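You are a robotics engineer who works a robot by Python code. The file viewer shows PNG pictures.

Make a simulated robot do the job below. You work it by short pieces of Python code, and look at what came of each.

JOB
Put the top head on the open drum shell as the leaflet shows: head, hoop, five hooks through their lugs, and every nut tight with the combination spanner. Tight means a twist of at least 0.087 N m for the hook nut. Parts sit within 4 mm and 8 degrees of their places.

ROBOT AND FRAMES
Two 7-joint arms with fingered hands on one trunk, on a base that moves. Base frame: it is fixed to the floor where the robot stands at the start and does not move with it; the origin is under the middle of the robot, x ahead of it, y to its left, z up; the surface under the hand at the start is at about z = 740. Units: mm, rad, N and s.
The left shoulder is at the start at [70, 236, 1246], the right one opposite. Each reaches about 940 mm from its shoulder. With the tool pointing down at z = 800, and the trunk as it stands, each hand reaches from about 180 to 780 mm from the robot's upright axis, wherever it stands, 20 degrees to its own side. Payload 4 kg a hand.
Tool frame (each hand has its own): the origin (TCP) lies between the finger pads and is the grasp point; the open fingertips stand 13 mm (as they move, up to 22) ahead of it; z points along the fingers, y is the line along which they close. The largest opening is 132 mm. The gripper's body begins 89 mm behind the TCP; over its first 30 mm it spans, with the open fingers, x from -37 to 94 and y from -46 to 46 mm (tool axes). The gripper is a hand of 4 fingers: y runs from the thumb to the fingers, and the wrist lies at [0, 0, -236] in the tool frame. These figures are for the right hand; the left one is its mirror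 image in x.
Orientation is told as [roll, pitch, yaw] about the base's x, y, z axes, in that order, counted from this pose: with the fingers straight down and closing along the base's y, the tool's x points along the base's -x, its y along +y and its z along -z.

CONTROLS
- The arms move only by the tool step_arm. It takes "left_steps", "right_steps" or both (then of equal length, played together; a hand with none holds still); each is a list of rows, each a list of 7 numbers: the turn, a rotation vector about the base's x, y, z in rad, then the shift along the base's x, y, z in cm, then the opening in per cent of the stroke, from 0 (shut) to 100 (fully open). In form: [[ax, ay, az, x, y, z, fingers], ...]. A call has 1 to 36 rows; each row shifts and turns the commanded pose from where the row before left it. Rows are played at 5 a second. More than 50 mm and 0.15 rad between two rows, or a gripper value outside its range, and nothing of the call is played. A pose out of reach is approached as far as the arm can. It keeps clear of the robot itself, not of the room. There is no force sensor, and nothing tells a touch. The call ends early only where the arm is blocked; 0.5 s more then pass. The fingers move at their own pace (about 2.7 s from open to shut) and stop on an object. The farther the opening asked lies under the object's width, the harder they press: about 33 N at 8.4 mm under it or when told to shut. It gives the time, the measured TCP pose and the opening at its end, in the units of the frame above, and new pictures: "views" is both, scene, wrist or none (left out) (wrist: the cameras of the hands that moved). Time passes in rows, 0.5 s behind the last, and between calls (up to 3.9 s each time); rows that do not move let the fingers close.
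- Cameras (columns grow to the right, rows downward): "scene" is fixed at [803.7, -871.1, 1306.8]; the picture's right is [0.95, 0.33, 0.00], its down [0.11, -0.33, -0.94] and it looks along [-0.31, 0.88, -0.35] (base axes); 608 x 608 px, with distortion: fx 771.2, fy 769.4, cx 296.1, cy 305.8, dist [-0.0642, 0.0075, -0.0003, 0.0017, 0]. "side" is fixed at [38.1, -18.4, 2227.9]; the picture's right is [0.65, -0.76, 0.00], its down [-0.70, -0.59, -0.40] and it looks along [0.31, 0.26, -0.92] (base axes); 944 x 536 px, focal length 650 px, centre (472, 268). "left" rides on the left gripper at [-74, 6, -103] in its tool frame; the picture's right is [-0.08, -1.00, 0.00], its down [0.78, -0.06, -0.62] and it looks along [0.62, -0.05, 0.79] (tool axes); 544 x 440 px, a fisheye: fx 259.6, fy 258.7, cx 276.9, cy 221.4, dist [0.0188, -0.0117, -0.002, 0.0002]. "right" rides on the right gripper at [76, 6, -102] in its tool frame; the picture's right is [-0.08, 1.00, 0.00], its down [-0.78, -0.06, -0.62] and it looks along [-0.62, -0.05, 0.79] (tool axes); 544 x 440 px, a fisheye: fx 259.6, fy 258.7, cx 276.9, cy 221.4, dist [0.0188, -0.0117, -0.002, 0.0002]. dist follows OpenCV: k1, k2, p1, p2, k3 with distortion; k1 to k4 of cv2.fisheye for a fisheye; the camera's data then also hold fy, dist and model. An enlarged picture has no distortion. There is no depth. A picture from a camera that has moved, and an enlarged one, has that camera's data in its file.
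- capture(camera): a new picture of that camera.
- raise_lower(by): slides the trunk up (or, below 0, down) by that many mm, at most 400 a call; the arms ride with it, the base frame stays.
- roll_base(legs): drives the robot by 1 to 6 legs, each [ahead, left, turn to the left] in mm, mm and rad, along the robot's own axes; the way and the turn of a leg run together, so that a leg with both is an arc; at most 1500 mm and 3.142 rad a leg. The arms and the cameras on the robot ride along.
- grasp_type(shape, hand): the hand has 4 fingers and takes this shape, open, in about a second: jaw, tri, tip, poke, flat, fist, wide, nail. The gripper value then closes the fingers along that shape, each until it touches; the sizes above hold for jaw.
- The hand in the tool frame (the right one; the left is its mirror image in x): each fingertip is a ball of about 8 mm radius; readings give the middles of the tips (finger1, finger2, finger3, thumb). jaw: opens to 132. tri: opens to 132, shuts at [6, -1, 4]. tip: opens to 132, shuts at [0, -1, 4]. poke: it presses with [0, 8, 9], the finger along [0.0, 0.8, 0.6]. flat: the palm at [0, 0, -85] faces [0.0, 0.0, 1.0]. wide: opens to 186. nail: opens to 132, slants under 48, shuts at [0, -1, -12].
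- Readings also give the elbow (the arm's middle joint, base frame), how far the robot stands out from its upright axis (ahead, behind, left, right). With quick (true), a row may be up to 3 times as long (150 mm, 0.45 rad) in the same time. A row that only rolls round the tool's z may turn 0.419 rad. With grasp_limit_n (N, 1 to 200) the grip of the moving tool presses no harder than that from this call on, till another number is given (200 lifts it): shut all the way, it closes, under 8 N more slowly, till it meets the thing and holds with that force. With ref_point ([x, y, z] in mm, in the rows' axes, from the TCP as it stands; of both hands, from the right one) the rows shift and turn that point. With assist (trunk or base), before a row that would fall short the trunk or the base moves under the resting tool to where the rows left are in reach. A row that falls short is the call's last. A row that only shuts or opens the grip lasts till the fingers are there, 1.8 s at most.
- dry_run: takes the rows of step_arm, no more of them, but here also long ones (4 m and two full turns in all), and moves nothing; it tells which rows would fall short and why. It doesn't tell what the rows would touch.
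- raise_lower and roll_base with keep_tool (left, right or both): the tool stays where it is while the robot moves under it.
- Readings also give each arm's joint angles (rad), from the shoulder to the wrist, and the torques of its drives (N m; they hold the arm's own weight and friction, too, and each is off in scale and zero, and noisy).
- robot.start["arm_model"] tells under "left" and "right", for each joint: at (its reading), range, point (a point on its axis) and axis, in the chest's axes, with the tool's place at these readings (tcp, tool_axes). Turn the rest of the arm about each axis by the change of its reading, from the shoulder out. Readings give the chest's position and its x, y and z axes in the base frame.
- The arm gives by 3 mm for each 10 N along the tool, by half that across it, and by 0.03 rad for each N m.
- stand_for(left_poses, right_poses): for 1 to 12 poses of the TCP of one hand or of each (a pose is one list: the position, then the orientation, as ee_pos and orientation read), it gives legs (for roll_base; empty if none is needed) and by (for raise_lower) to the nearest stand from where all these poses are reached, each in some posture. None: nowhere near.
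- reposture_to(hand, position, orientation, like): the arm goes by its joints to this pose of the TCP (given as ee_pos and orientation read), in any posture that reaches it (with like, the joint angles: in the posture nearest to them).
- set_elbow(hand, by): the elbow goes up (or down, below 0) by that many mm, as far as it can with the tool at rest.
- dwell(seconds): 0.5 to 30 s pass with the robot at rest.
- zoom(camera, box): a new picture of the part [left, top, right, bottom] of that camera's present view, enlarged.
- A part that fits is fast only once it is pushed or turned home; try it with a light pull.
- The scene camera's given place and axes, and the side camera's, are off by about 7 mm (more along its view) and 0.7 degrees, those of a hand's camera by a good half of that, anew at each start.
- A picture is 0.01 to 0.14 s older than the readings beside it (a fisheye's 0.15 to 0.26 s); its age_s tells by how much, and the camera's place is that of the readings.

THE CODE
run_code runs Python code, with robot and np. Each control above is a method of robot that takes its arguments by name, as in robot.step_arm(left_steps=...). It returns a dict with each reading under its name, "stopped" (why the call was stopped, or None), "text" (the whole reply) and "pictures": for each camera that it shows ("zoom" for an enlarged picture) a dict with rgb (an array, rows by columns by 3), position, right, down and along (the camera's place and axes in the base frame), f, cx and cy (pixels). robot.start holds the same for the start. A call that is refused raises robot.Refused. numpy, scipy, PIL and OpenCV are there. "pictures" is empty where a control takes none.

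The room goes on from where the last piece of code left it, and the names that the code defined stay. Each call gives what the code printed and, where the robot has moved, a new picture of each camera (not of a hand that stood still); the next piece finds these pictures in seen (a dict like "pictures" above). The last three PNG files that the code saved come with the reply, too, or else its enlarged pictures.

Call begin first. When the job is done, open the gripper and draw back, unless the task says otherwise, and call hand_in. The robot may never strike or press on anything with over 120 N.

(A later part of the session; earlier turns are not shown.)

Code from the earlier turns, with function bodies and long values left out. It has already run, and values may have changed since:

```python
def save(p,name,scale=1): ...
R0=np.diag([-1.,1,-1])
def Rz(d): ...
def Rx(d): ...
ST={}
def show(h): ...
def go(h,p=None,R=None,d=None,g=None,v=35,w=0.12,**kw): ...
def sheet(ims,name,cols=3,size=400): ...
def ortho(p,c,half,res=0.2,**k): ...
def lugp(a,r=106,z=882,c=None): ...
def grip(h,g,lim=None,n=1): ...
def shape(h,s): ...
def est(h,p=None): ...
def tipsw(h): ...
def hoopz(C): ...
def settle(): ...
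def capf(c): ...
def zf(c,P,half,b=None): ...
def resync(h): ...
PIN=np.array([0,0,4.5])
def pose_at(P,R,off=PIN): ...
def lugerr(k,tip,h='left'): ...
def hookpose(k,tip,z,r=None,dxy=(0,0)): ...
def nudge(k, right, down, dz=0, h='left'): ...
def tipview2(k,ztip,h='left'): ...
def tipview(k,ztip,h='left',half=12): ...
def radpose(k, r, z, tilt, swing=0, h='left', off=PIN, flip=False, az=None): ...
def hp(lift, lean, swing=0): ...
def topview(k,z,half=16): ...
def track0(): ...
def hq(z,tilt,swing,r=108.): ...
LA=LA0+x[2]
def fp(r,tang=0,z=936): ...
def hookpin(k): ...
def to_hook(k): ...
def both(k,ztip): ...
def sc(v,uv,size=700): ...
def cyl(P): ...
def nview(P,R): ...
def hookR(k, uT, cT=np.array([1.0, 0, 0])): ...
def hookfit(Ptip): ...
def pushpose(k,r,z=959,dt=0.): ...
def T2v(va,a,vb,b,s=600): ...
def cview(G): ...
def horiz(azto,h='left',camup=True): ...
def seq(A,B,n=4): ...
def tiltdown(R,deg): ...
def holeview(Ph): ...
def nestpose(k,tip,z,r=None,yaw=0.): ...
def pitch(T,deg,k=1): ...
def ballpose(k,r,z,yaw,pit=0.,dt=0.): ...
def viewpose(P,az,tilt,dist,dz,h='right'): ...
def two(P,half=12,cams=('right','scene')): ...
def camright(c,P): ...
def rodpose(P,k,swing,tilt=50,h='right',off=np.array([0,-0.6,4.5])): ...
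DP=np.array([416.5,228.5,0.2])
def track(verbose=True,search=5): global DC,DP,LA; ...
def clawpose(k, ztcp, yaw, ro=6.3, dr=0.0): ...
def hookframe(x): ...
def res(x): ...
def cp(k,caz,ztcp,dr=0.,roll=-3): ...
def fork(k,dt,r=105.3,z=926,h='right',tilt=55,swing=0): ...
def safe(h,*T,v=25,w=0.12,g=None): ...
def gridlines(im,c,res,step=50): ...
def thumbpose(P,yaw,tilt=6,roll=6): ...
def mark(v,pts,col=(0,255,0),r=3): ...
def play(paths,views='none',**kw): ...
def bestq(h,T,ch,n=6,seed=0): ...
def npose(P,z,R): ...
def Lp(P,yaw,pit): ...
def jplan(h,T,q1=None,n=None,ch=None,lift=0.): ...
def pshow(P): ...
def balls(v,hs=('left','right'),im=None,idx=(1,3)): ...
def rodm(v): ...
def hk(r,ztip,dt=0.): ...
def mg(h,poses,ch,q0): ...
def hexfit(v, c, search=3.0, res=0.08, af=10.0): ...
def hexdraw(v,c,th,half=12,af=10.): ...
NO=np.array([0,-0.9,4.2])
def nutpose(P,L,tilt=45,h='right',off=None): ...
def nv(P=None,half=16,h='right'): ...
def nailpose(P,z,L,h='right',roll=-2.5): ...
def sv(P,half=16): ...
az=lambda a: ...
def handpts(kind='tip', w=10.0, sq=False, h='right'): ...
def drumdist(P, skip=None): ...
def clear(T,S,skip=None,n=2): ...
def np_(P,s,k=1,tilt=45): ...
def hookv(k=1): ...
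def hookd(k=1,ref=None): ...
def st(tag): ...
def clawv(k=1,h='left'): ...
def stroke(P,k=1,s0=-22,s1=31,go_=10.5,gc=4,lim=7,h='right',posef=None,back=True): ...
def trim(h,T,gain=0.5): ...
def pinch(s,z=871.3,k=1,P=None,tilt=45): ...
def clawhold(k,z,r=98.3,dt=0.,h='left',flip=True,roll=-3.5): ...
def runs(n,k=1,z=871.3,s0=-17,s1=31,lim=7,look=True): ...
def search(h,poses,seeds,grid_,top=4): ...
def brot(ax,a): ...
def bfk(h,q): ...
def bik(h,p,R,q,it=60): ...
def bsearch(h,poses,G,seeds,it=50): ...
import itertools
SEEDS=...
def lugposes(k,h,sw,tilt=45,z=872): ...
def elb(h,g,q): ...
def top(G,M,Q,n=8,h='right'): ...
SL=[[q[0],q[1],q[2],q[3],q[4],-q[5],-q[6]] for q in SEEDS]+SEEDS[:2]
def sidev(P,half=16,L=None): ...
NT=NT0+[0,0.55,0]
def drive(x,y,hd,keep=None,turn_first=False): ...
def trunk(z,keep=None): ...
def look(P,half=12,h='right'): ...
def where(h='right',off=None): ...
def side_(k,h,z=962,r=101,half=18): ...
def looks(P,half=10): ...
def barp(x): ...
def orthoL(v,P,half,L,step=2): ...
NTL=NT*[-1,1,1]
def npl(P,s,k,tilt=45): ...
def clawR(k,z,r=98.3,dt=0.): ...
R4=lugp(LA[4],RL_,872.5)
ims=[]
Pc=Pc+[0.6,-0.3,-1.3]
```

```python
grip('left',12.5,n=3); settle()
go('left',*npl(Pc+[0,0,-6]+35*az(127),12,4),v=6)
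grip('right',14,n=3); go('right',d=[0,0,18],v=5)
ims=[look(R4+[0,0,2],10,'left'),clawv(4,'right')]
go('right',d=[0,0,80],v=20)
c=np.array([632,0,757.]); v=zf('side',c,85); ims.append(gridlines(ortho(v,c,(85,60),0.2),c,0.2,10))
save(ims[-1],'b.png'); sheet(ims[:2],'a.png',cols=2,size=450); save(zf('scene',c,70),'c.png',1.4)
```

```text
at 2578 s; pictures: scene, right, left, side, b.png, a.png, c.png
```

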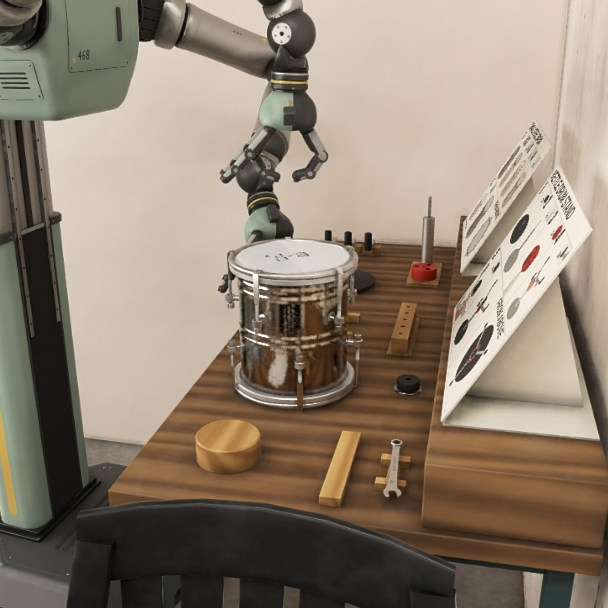

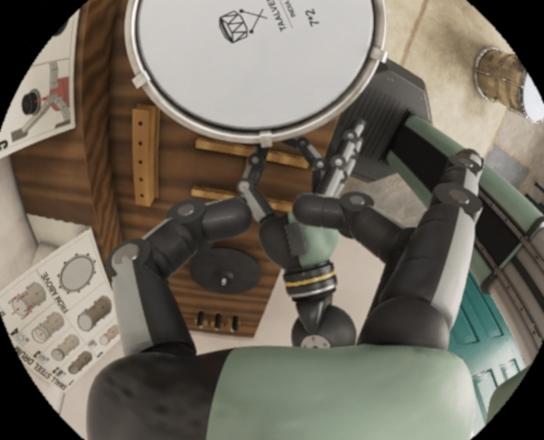

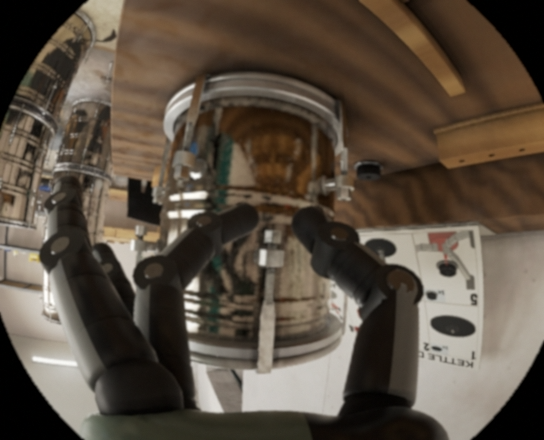

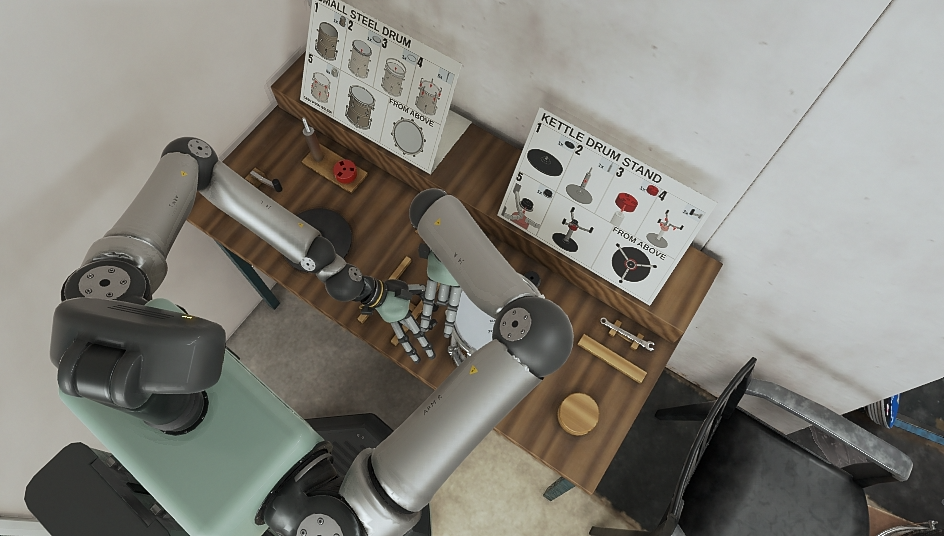

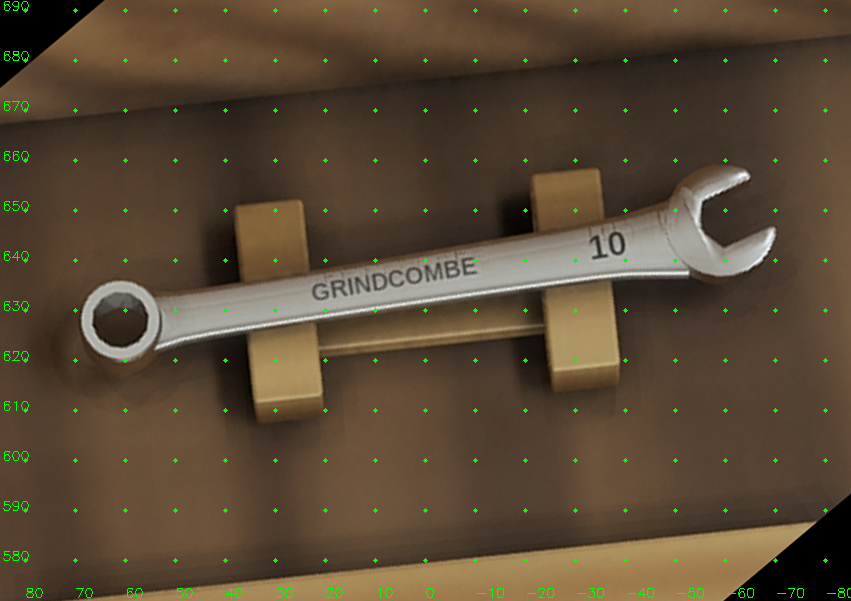

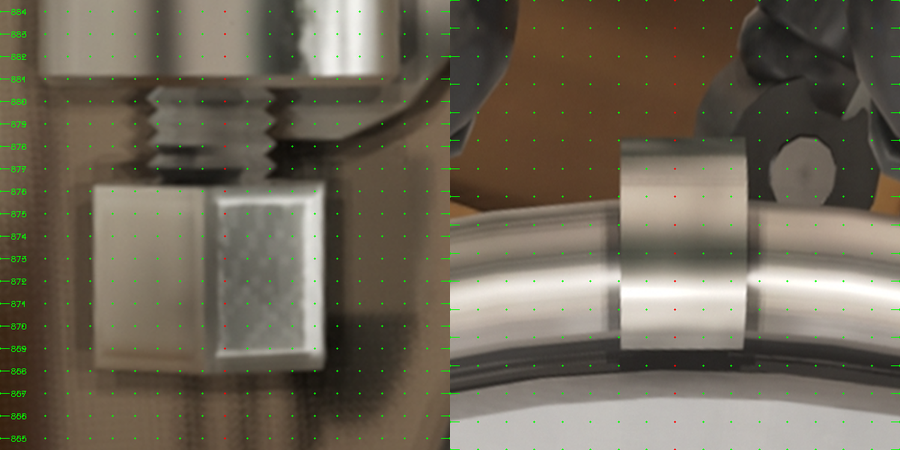

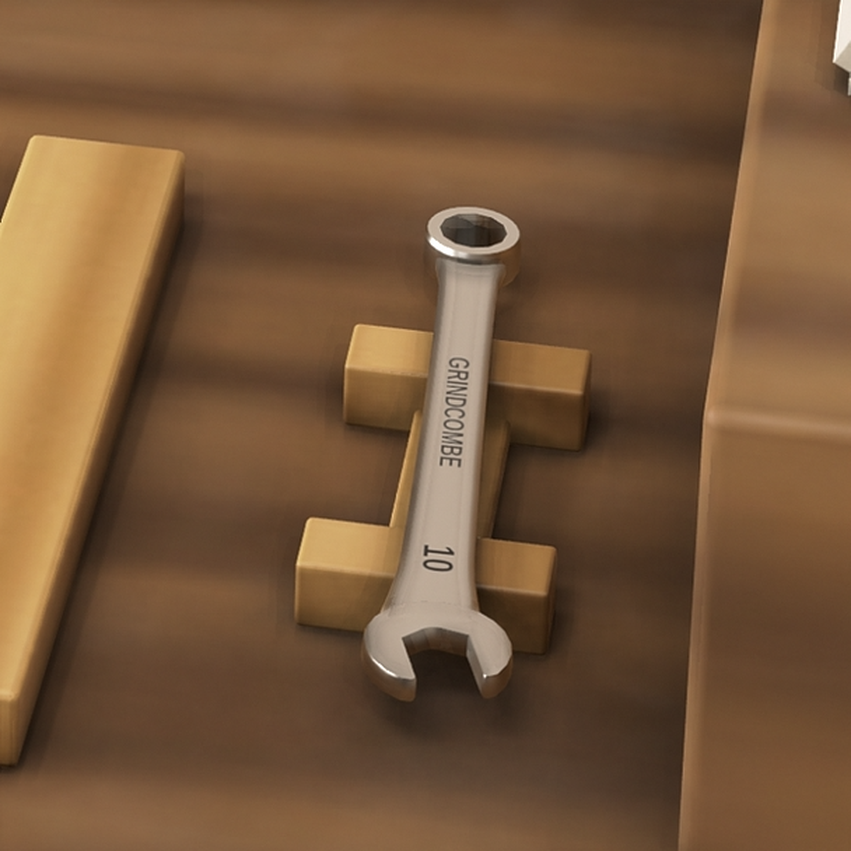

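```python
safe('left',npl(lugp(125,230,900),10,4),nutpose([300,540,1000.],110,15,'left'),(np.array([330,600,1100.]),Rz(90)@R0),v=25,w=0.1)
safe('right',(np.array([400,130,1070.]),Rz(98)@R0),v=30)
shape('right','tri'); grip('right',12,lim=15,n=2); settle(); print('tri',ST['right_fingertips'],ST['right_grip_width'])
shape('left','jaw'); grip('left',12,lim=15,n=2); settle(); print('jaw',ST['left_fingertips'],ST['left_grip_width'])
t,R=est('right'); tl,Rl=est('left')
sheet([zf('scene',t+[0,0,60],110),zf('scene',tl+[0,0,60],110),capf('right'),capf('left')],'a.png',cols=2,size=600)
SC=np.array([635.5,0,756.4])
G=[g for g in itertools.product([-100,-60,-20],[140,200,260,320],[1200,1250,1300],[0,10,20])]
HM=np.array([305,467,757.7])
PS=[nutpose(SC+[13,0,3],188.6,25),(SC-[16,0,0],Rz(98.6)@R0),(SC+[-60,30,200],Rz(98.6)@R0),(np.array([420,230,1010.]),Rz(97)@R0),(HM+[0,0,200],Rz(95.5)@R0),(HM,Rz(95.5)@R0)]
M,Q=bsearch('right',PS,G,SEEDS); top(G,M,Q,5)
M,Q=bsearch('right',PS[:3],G,SEEDS); top(G,M,Q,5)
```

```text
tri [[23.2, 16.9, 5.3], [-0.4, 15.8, 5.5], [-23.6, 99.0, -9.1], [0.0, -16.2, 2.5]] 16.6
jaw [[-22.9, 16.3, 5.1], [0.1, 15.5, 5.4], [22.0, 15.5, 4.6], [-0.3, -17.8, 2.9]] 16.7
0.25 (-60, 320, 1300, 10) [ 1.21  0.93 -1.85  1.23 -0.55 -0.17  0.31] [ 1.34 -0.13 -2.08  1.47 -1.07 -0.17  0.12] [ 306. -118. 1210.] [ 521.  -31. 1049.] [ 362.  228. 1210.]
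0.23 (-20, 320, 1300, 10) [ 1.19  1.03 -1.85  1.41 -0.53 -0.26  0.33] [ 1.32 -0.15 -2.08  1.55 -1.09 -0.23  0.21] [ 324. -144. 1215.] [ 525.  -37. 1049.] [ 397.  235. 1203.]
0.22 (-100, 260, 1300, 20) [ 1.19  1.02 -1.84  1.25 -0.55 -0.2   0.41] [ 1.37 -0.08 -2.09  1.33 -1.04 -0.07  0.12] [ 320. -137. 1215.] [ 523.  -32. 1050.] [ 342.  228. 1217.]
0.21 (-100, 320, 1250, 10) [ 1.32  0.89 -1.85  1.16 -0.66 -0.1   0.31] [ 1.5  -0.11 -2.1   1.5  -1.05 -0.03  0.13] [ 283. -106. 1182.] [ 518.  -26. 1049.] [ 334.  224. 1212.]
0.21 (-60, 320, 1250, 10) [ 1.31  1.   -1.84  1.35 -0.65 -0.19  0.34] [ 1.5  -0.13 -2.09  1.6  -1.06 -0.08  0.23] [ 299. -136. 1187.] [ 522.  -33. 1049.] [ 371.  231. 1210.]
0.33 (-20, 140, 1300, 0) [ 1.23  0.43 -1.84  1.24 -0.71 -0.41  0.55] [ 1.82  0.27 -2.12  1.4  -1.14  0.32 -0.59] [ 357. -214. 1184.] [ 536.  -43. 1050.] [ 386. -162. 1370.]
0.33 (-20, 140, 1250, 0) [ 1.33  0.48 -1.85  1.36 -0.81 -0.4   0.64] [ 1.94  0.26 -2.16  1.44 -1.14  0.42 -0.56] [ 362. -228. 1167.] [ 538.  -41. 1051.] [ 375. -161. 1359.]
0.32 (-20, 140, 1200, 0) [ 1.45  0.5  -1.88  1.45 -0.88 -0.37  0.74] [ 2.06  0.25 -2.19  1.45 -1.14  0.53 -0.55] [ 366. -236. 1154.] [ 537.  -37. 1052.] [ 361. -156. 1346.]
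0.32 (-20, 200, 1300, 0) [ 1.24  0.56 -1.85  1.27 -0.66 -0.36  0.47] [ 1.83  0.4  -2.14  1.45 -1.14  0.29 -0.68] [ 341. -194. 1191.] [ 532.  -41. 1049.] [ 373. -147. 1370.]
0.32 (-20, 140, 1300, 10) [ 1.22  0.7  -1.84  1.43 -0.69 -0.47  0.62] [ 1.86  0.55 -2.14  1.61 -1.15  0.23 -0.51] [ 386. -231. 1194.] [ 542.  -45. 1049.] [ 415. -183. 1373.]
at 2595 s; pictures: scene, right, left, side, a.png
```

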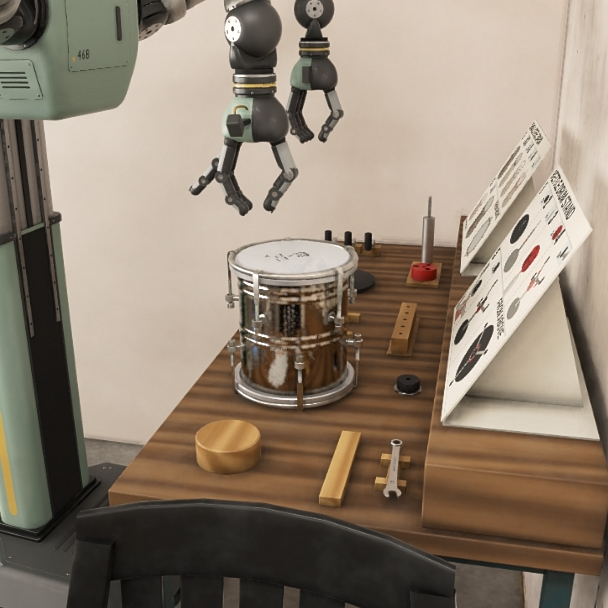

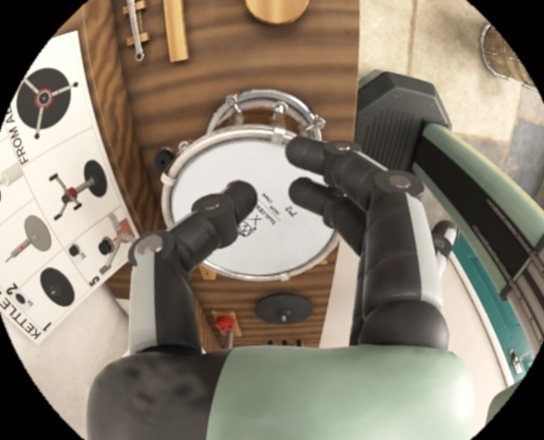

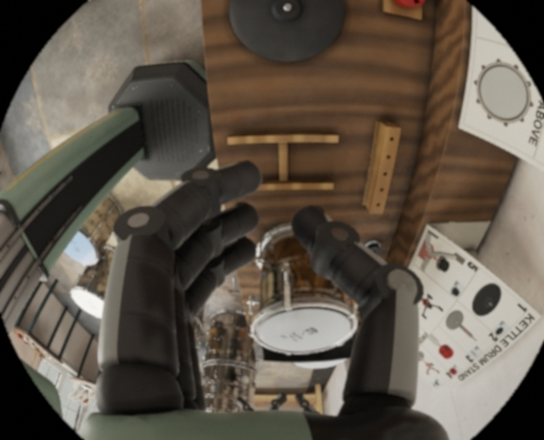

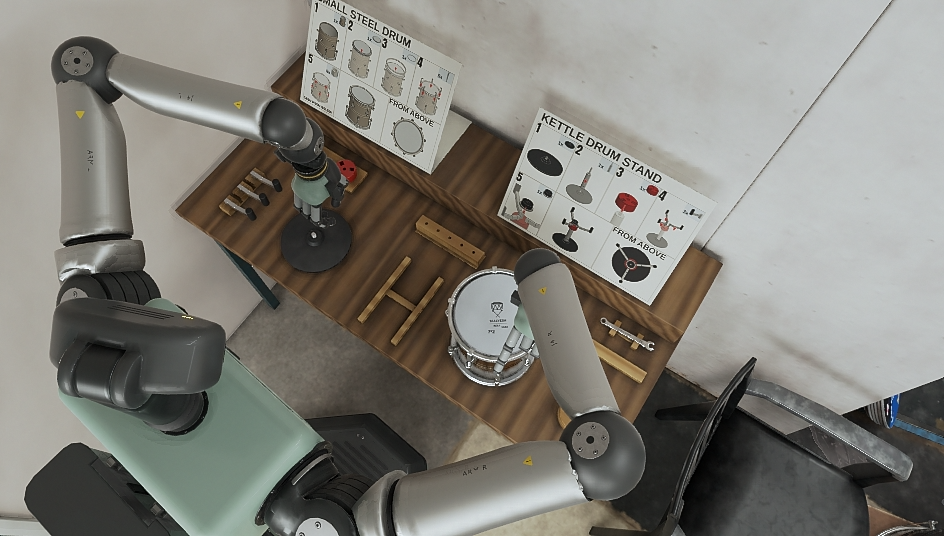

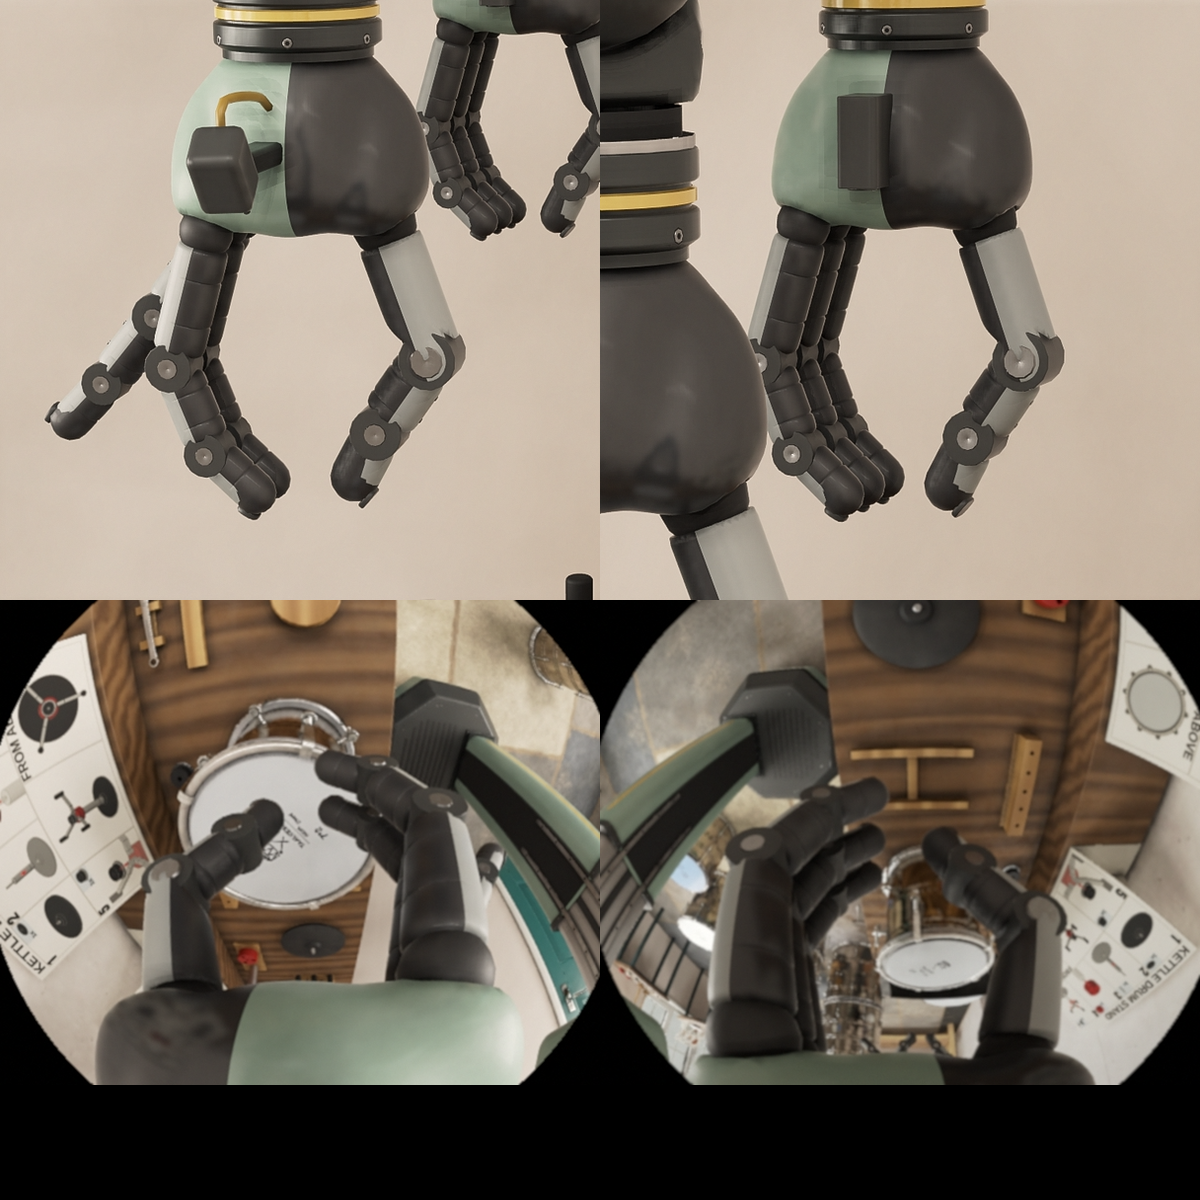

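```python
def vpose(P,yaw,roll=0.,off=(0,0,0)): return pose_at(P,Rz(yaw)@R0@Rx(roll),np.array(off,float))
G=[g for g in itertools.product([-100,-60,-20,20],[100,160,220],[1200,1250,1300],[-30,-15,0])]
PS=[nutpose(SC+[13,0,3],188.6,25,'left'),nutpose(SC+[13,0,80],188.6,25,'left'),vpose(SC+[-18,10,80],98.6),vpose(SC+[-18,10,0],98.6),vpose(SC+[-60,30,200],98.6)]
M,Q=bsearch('left',PS,G,SL); top(G,M,Q,8,'left')
```

```text
0.3 (-20, 100, 1300, -30) [ 1.27  0.45 -1.9   1.26 -1.02 -0.56  1.48] [ 1.87  0.63 -2.14  1.68 -1.16  0.2   0.12] [ 488.  223. 1196.] [ 557.  -11. 1055.] [ 499.  285. 1373.]
0.3 (20, 100, 1200, -15) [ 1.55  0.1  -2.06  1.34 -1.14 -0.34  1.68] [ 2.09  0.24 -2.14  1.61 -1.11  0.49  0.18] [ 487.  226. 1181.] [ 541.  -20. 1055.] [ 460.  284. 1357.]
0.3 (-60, 160, 1300, -30) [ 1.24  0.24 -1.83  0.86 -0.99 -0.45  1.3 ] [ 1.81  0.44 -2.13  1.36 -1.17  0.31  0.03] [ 425.  214. 1181.] [ 547.   -7. 1055.] [ 457.  275. 1363.]
0.3 (-20, 100, 1200, -15) [ 1.51  0.1  -1.99  1.17 -1.12 -0.33  1.52] [ 2.05  0.2  -2.17  1.44 -1.14  0.53  0.05] [ 445.  225. 1166.] [ 539.  -16. 1055.] [ 423.  270. 1346.]
0.3 (-20, 100, 1300, -15) [ 1.2   0.07 -1.79  0.89 -1.   -0.55  1.19] [ 1.81  0.22 -2.1   1.38 -1.14  0.32  0.  ] [ 419.  220. 1170.] [ 552.   -0. 1054.] [ 449.  269. 1368.]
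0.3 (-60, 100, 1300, -30) [ 1.26  0.43 -1.86  1.1  -0.97 -0.5   1.34] [ 1.84  0.6  -2.14  1.51 -1.17  0.25 -0.  ] [ 445.  216. 1192.] [ 551.   -7. 1055.] [ 461.  274. 1367.]
0.29 (20, 100, 1300, -30) [ 1.29  0.45 -1.95  1.4  -1.06 -0.6   1.63] [ 1.89  0.65 -2.13  1.83 -1.15  0.16  0.24] [ 529.  223. 1200.] [ 561.  -17. 1055.] [ 538.  291. 1377.]
0.29 (-60, 160, 1250, -30) [ 1.37  0.28 -1.92  1.02 -1.08 -0.39  1.44] [ 1.94  0.43 -2.19  1.4  -1.17  0.41  0.05] [ 441.  222. 1174.] [ 544.  -13. 1056.] [ 448.  277. 1352.]
at 2595 s; pictures: none, as the robot has not moved
```

```python
import time
print(NO,NT,NTL,PIN,SC,DP,LA)
print({k:v for k,v in ST.items()})
a=capf('scene'); b=capf('side')
save(a,'a.png',1.5); save(b,'b.png',1.3)
v=zf('side',SC,90); save(ortho(v,SC,90,0.2),'c.png')
```

```text
[ 0.  -0.9  4.2] [-3.708 -0.1    0.483] [ 3.708 -0.1    0.483] [0.  0.  4.5] [635.5   0.  756.4] [416.225 228.911   0.536] [186.485 258.485 330.485 402.485 474.485]
{'stopped': None, 'time_s': 2594.7, 'left_ee_pos': [330.7, 599.1, 1099.5], 'left_orientation': [-0.003, -0.002, 1.567], 'left_grip_width': 16.7, 'left_shape': 'jaw', 'left_fingertips': [[-22.9, 16.3, 5.1], [0.1, 15.5, 5.4], [22.0, 15.5, 4.6], [-0.3, -17.8, 2.9]], 'left_joint angles': [2.157, 0.803, -2.093, 2.105, -1.3, 0.295, -0.344], 'left_joint torques': [15.55, -3.94, 8.15, -2.81, -0.24, 0.15, -0.25], 'left_elbow': [164.8, 828.4, 1475.1], 'right_ee_pos': [399.3, 127.2, 1070.4], 'right_orientation': [-0.004, 0.0, 1.713], 'right_grip_width': 16.6, 'right_shape': 'tri', 'right_fingertips': [[23.2, 16.9, 5.3], [-0.4, 15.8, 5.5], [-22.5, 100.2, -10.2], [0.0, -16.2, 2.5]], 'right_joint angles': [2.086, 0.674, -2.183, 1.852, -1.196, 0.298, -0.593], 'right_joint torques': [17.39, -3.1, 7.58, -3.81, 0.23, 0.02, -0.16], 'right_elbow':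 [206.7, -69.3, 1469.1], 'trunk travel left (down, up)': [-823.0, 117.0], 'robot x, y, heading': [-128.4, 355.9, 0.011], 'stands out': [589.0, 288.0, 546.0, 514.0], 'chest position': [-122.7, 361.3, 1344.9], 'chest axes': [[1.0, 0.0052, -0.0036], [-0.0052, 1.0, -0.0001], [0.0036, 0.0001, 1.0]], "right joints allow a turn about the tool's z of": [3.665, -2.443], "left joints allow a turn about the tool's z of": [2.618, -3.316], 'right hand out of reach, approached as far as the arm can': 'row 1 (row 1: joint 5, 7 at its end (1 is at the shoulder); short by 2.0 mm and 0.122 rad)', 'left hand out of reach, approached as far as the arm can': 'row 1 (row 1: joint 3 at its end (1 is at the shoulder); short by 3.0 mm and 0.0 rad)'}
at 2595 s; pictures: a.png, b.png, c.png
```

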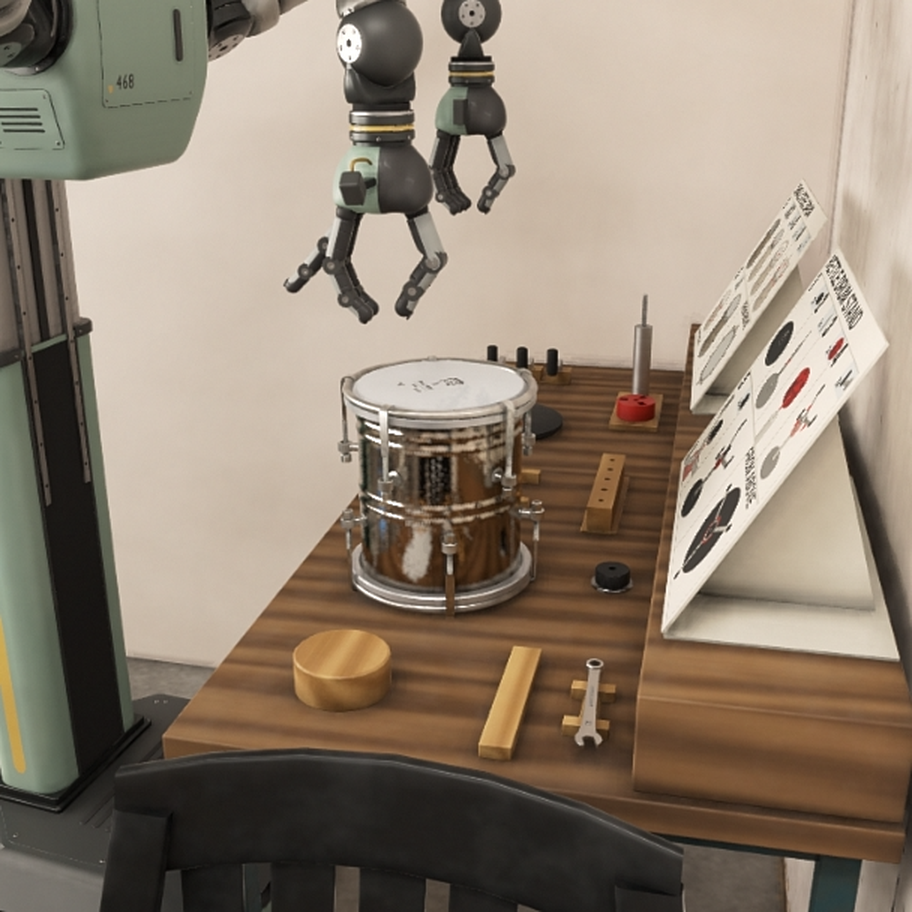

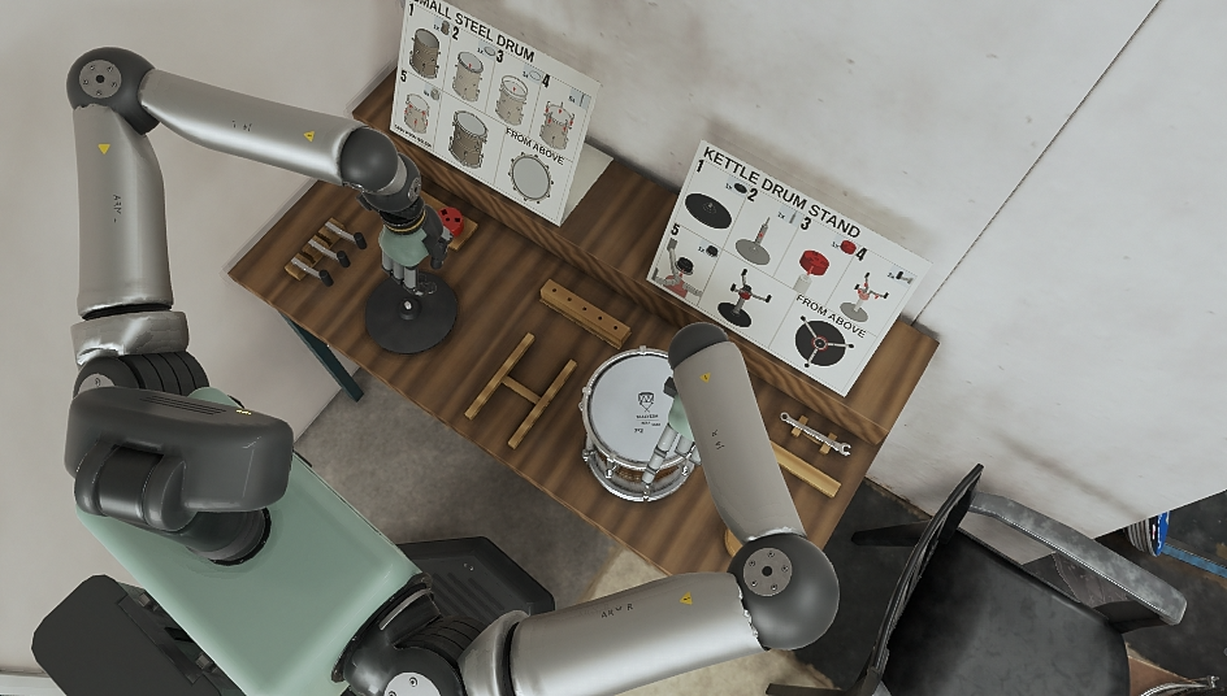

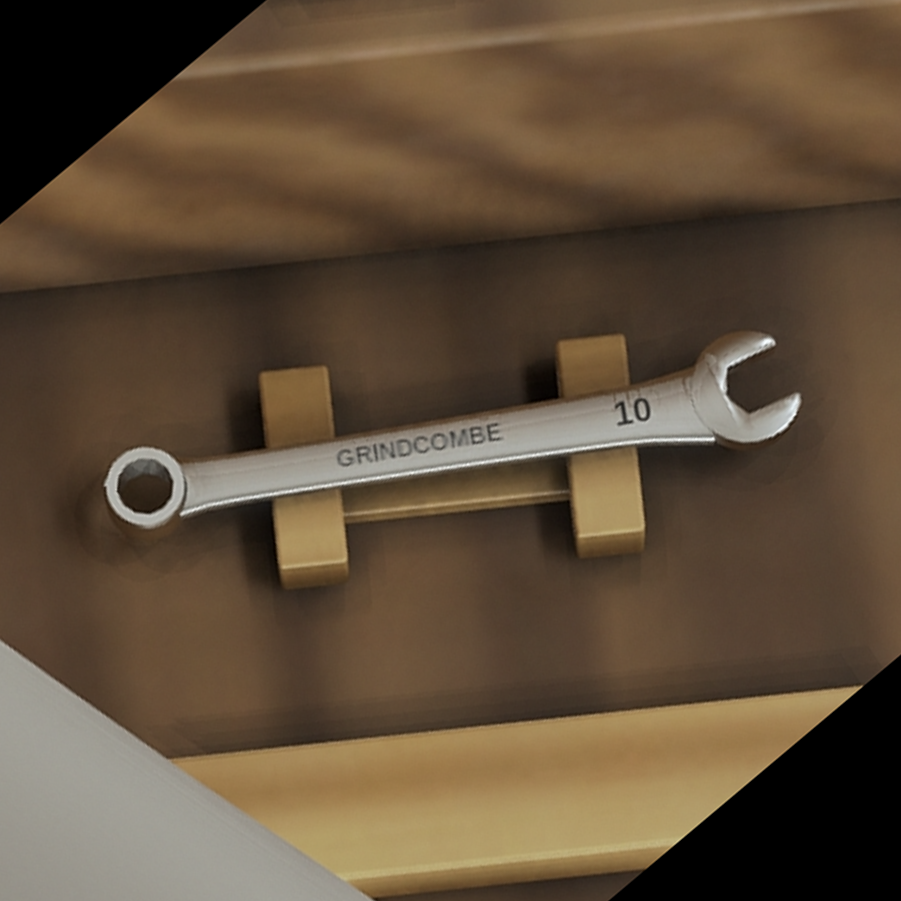

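```python
PU0=nutpose(SC+az(8.6)*17+[0,0,3],188.6,25,'left'); PU1=nutpose(SC-az(8.6)*6+[0,0,3],188.6,25,'left')
GC=SC-az(8.6)*18.5+az(98.6)*11
GP=pose_at(GC,Rz(98.6)@R0,np.array([0,-0.9,4.2]))
up=lambda T,d:(T[0]+[0,0,d],T[1])
G=np.array([[x,y,z,hd] for x,y in[(-20,100),(-40,130),(-60,160),(0,130)] for z in(1200,1250,1300) for hd in(-15,-30)],float)
M,Q=bsearch('left',[up(PU0,150),PU0,PU1,up(PU1,80),up(GP,80),GP,up(GP,280)],G,[ST['left_joint angles']])
top(G,M,Q,10,'left')
```

```text
0.29 [ -20.  100. 1300.  -15.] [ 1.65  0.1  -2.07  1.26 -1.13 -0.21  1.6 ] [ 1.96  0.09 -2.19  1.16 -1.17  0.58 -0.09] [ 447.  227. 1316.] [ 534.  -17. 1204.] [ 428.  228. 1415.]
0.29 [ -20.  100. 1250.  -15.] [ 1.79  0.1  -2.12  1.34 -1.14 -0.1   1.66] [ 2.06  0.06 -2.25  1.16 -1.18  0.7  -0.09] [ 442.  227. 1311.] [ 526.  -18. 1202.] [ 413.  225. 1399.]
0.29 [   0.  130. 1300.  -30.] [ 1.74  0.38 -2.16  1.57 -1.16 -0.26  1.86] [ 2.04  0.46 -2.2   1.52 -1.18  0.44  0.12] [ 517.  225. 1339.] [ 538.  -21. 1204.] [ 500.  264. 1432.]
0.29 [   0.  130. 1200.  -15.] [ 1.92  0.01 -2.15  1.37 -1.16  0.03  1.76] [ 2.17 -0.03 -2.28  1.14 -1.17  0.84 -0.04] [ 444.  232. 1305.] [ 517.  -18. 1198.] [ 407.  230. 1380.]
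0.28 [   0.  130. 1250.  -15.] [ 1.79  0.02 -2.13  1.32 -1.15 -0.08  1.73] [ 2.07  0.01 -2.23  1.17 -1.16  0.71 -0.02] [ 454.  230. 1313.] [ 525.  -19. 1201.] [ 426.  237. 1401.]
0.27 [   0.  130. 1250.  -30.] [ 1.87  0.38 -2.2   1.63 -1.18 -0.16  1.9 ] [ 2.16  0.43 -2.25  1.52 -1.19  0.55  0.11] [ 510.  228. 1333.] [ 531.  -21. 1203.] [ 484.  264. 1416.]
0.27 [ -20.  100. 1300.  -30.] [ 1.73  0.48 -2.15  1.58 -1.15 -0.29  1.78] [ 2.04  0.52 -2.22  1.51 -1.2   0.43  0.04] [ 503.  228. 1335.] [ 541.  -20. 1205.] [ 483.  256. 1428.]
0.27 [ -40.  130. 1300.  -30.] [ 1.69  0.4  -2.12  1.42 -1.15 -0.24  1.71] [ 2.    0.42 -2.23  1.34 -1.2   0.49 -0.01] [ 479.  229. 1327.] [ 537.  -18. 1204.] [ 462.  247. 1421.]
0.26 [   0.  130. 1300.  -15.] [ 1.66  0.02 -2.08  1.24 -1.15 -0.19  1.67] [ 1.96  0.03 -2.18  1.17 -1.17  0.59 -0.02] [ 459.  229. 1317.] [ 533.  -18. 1204.] [ 442.  239. 1417.]
0.26 [ -20.  100. 1200.  -15.] [ 1.91  0.09 -2.15  1.38 -1.15  0.01  1.7 ] [ 2.16  0.02 -2.3   1.13 -1.19  0.83 -0.12] [ 432.  229. 1303.] [ 519.  -18. 1198.] [ 395.  217. 1378.]
at 2595 s; pictures: none, as the robot has not moved
```

```python
resync('left'); resync('right')
drive(-20,100,-15)
show('left'); show('right'); track()
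```

```text
base None [-23.4, 108.2, -0.265] [-14.5, 106.5, 1344.0] {}
left pos [ 486.5  215.8 1099.8] ori [-0.057 -0.229 74.198] w 16.7 err [-0.126 -0.181  0.229] [0. 0. 0.] q [ 2.157  0.803 -2.093  2.105 -1.3    0.295 -0.344]
right pos [ 427.5 -256.7 1068.9] ori [-0.344 -0.057 82.621] w 16.6 err [-0.099  0.217 -0.9  ] [0. 0. 0.] q [ 2.086  0.674 -2.183  1.852 -1.196  0.298 -0.593]
drum [416.256 228.887   0.532] change [ 0.031 -0.024 -0.004] res 0.05 [0.77, 0.86, 0.92]
at 2599 s; pictures: scene, right, left, side, 5538_zoom.png
```

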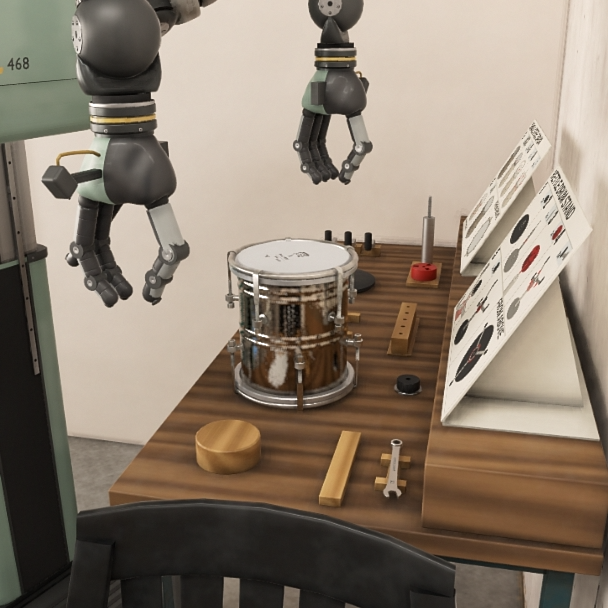

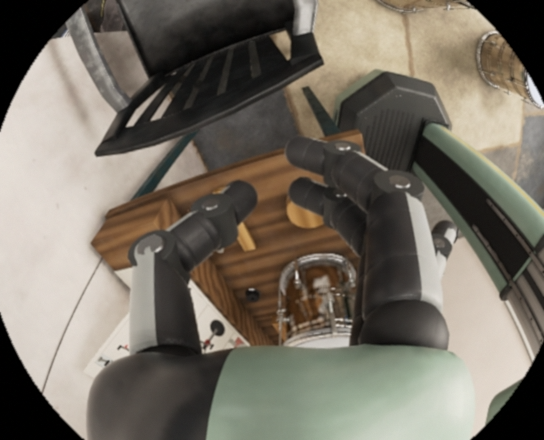

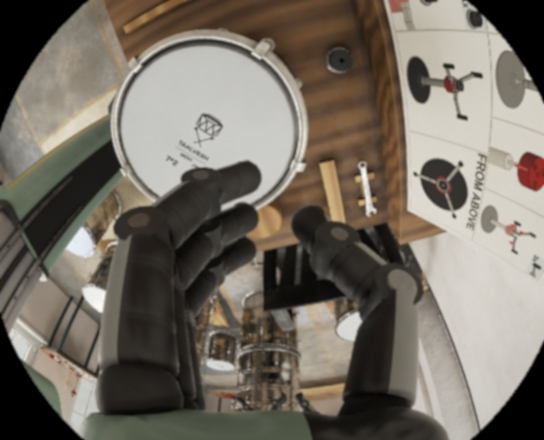

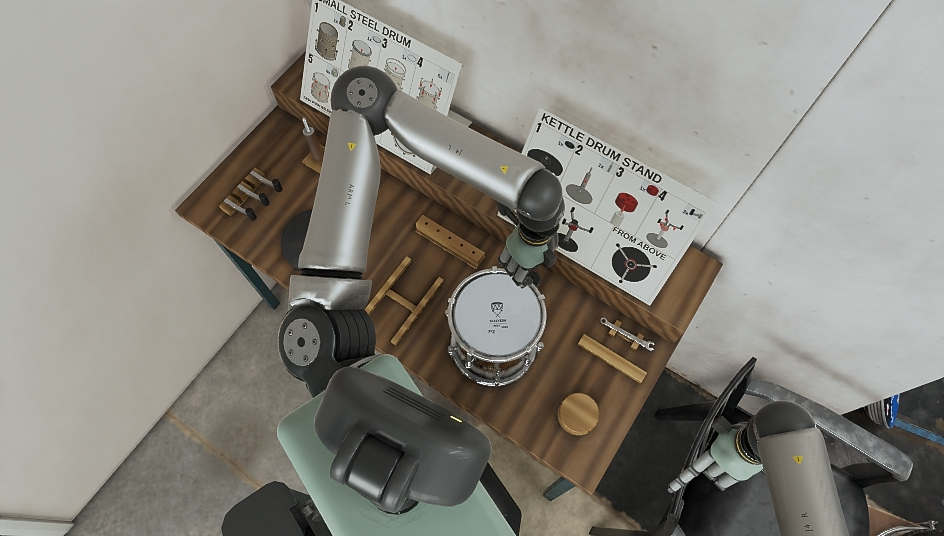

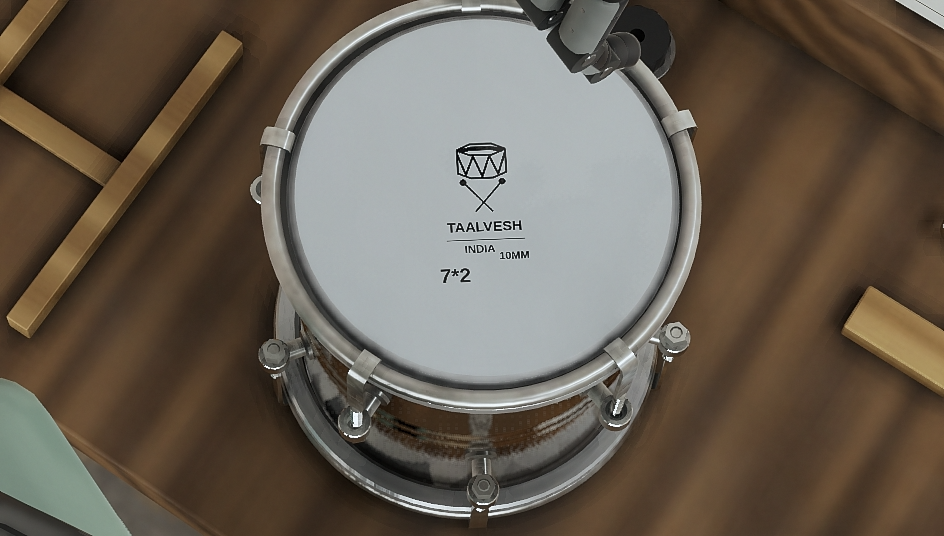

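```python
SPREF=zf('side',SC,90); SPREF2=zf('scene',SC,90)
shape('left','tip'); grip('left',0,10,2); 
print(ST['left_fingertips'])
tp=np.array(ST['left_fingertips'])
shelf=lambda P: 682-0.108*P[...,1]-P[...,0]
for tl in (25,35):
    T=nutpose(SC+az(8.6)*16+[0,0,3],188.6,tl,'left'); W=T[0]+tp@T[1].T; print(tl,W,shelf(W)-8)
```

```text
[[-23.3, 102.3, -11.8], [0.2, 5.9, 5.9], [23.2, 101.7, -11.2], [-0.2, -9.8, 4.4]]
25 [[ 639.187 -103.816  764.054]
 [ 653.227   -4.196  757.944]
 [ 681.017  -96.883  783.162]
 [ 649.894   11.178  759.134]] [46.025 21.227  3.446 22.899]
35 [[ 638.806 -103.873  759.142]
 [ 653.463   -4.161  758.122]
 [ 676.719  -97.533  785.322]
 [ 649.941   11.185  759.121]] [46.412 20.986  7.814 22.851]
at 2605 s; pictures: scene, left, side, 5541_zoom.png, 5543_zoom.png
```

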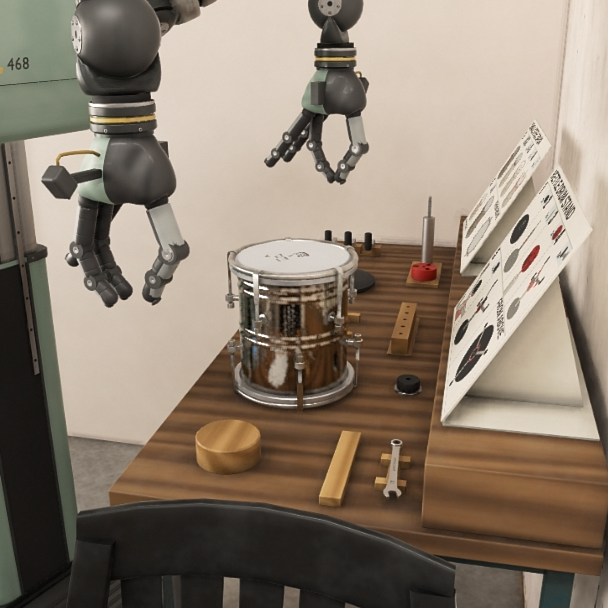

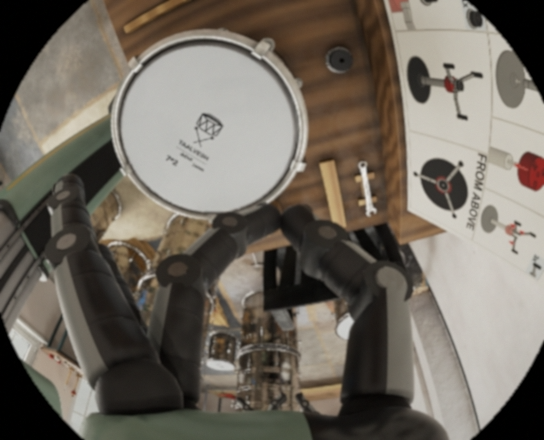

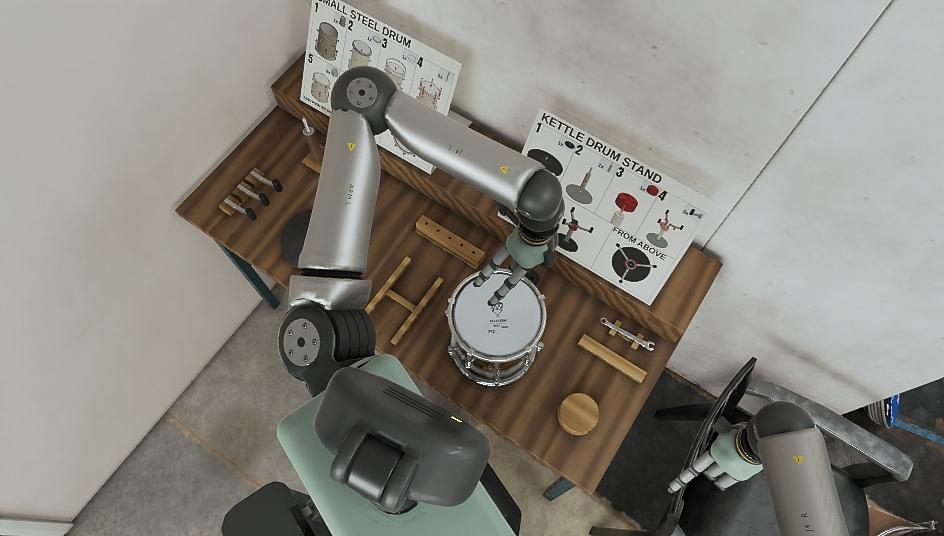

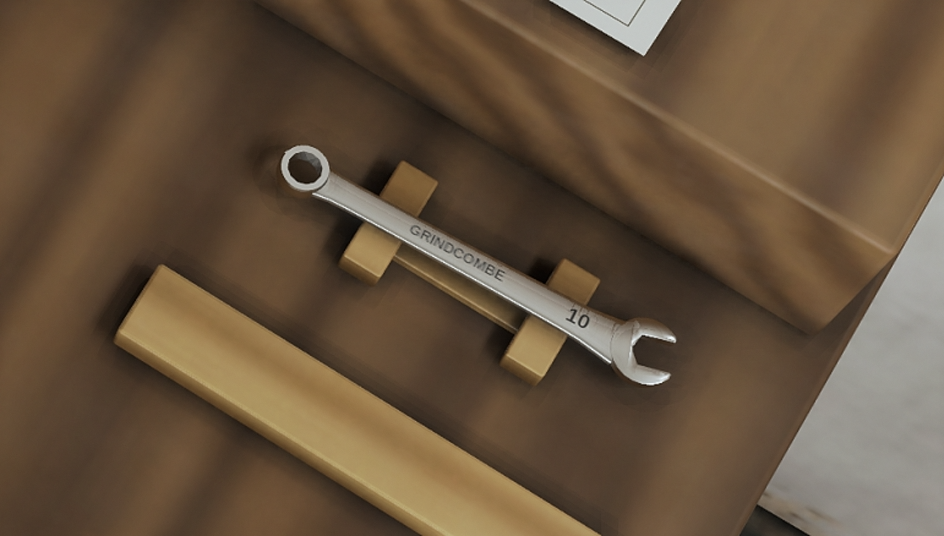

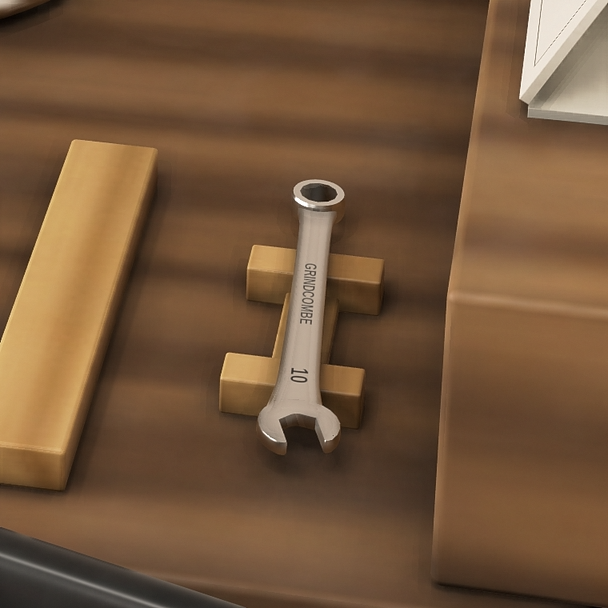

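```python
def pushpose(d,z=759.5): 
    P=SC+az(8.6)*d-az(98.6)*3; P[2]=z
    return nutpose(P,185.6,33,'left')
T=pushpose(16); W=T[0]+tp@T[1].T; print(W,shelf(W)-8)
resync('left')
safe('left',(np.array([520.,40,1090]),Rz(140)@R0),up(pushpose(-10),200),up(pushpose(5),100),v=35)
trunk(1290,keep='left')
safe('left',up(pushpose(16),25),v=12); settle(); show('left'); print(tipsw('left'))
sheet([zf('scene',SC+[10,0,15],70),zf('left',SC+[10,0,5],45)],'a.png',2,700)
```

```text
[[ 633.719 -106.038  760.229]
 [ 653.521   -7.235  758.183]
 [ 672.798 -101.604  785.051]
 [ 650.842    8.278  759.223]] [51.733 21.261 12.176 22.264]
trunk None [-14.4, 105.1, 1286.9]
left pos [647.8  -0.8 788.2] ori [   0.458   32.945 -174.236] w 0.1 err [-1.78   0.893  0.178] [-0.388  0.017 -0.086] q [ 1.445  0.03  -2.187  1.166 -0.941 -0.468  1.573]
[[638.212 -78.983 772.434]
 [651.133  -4.517 784.084]
 [675.871 -75.784 797.049]
 [648.346   6.874 784.943]]
at 2617 s; pictures: scene, right, left, side, a.png
```

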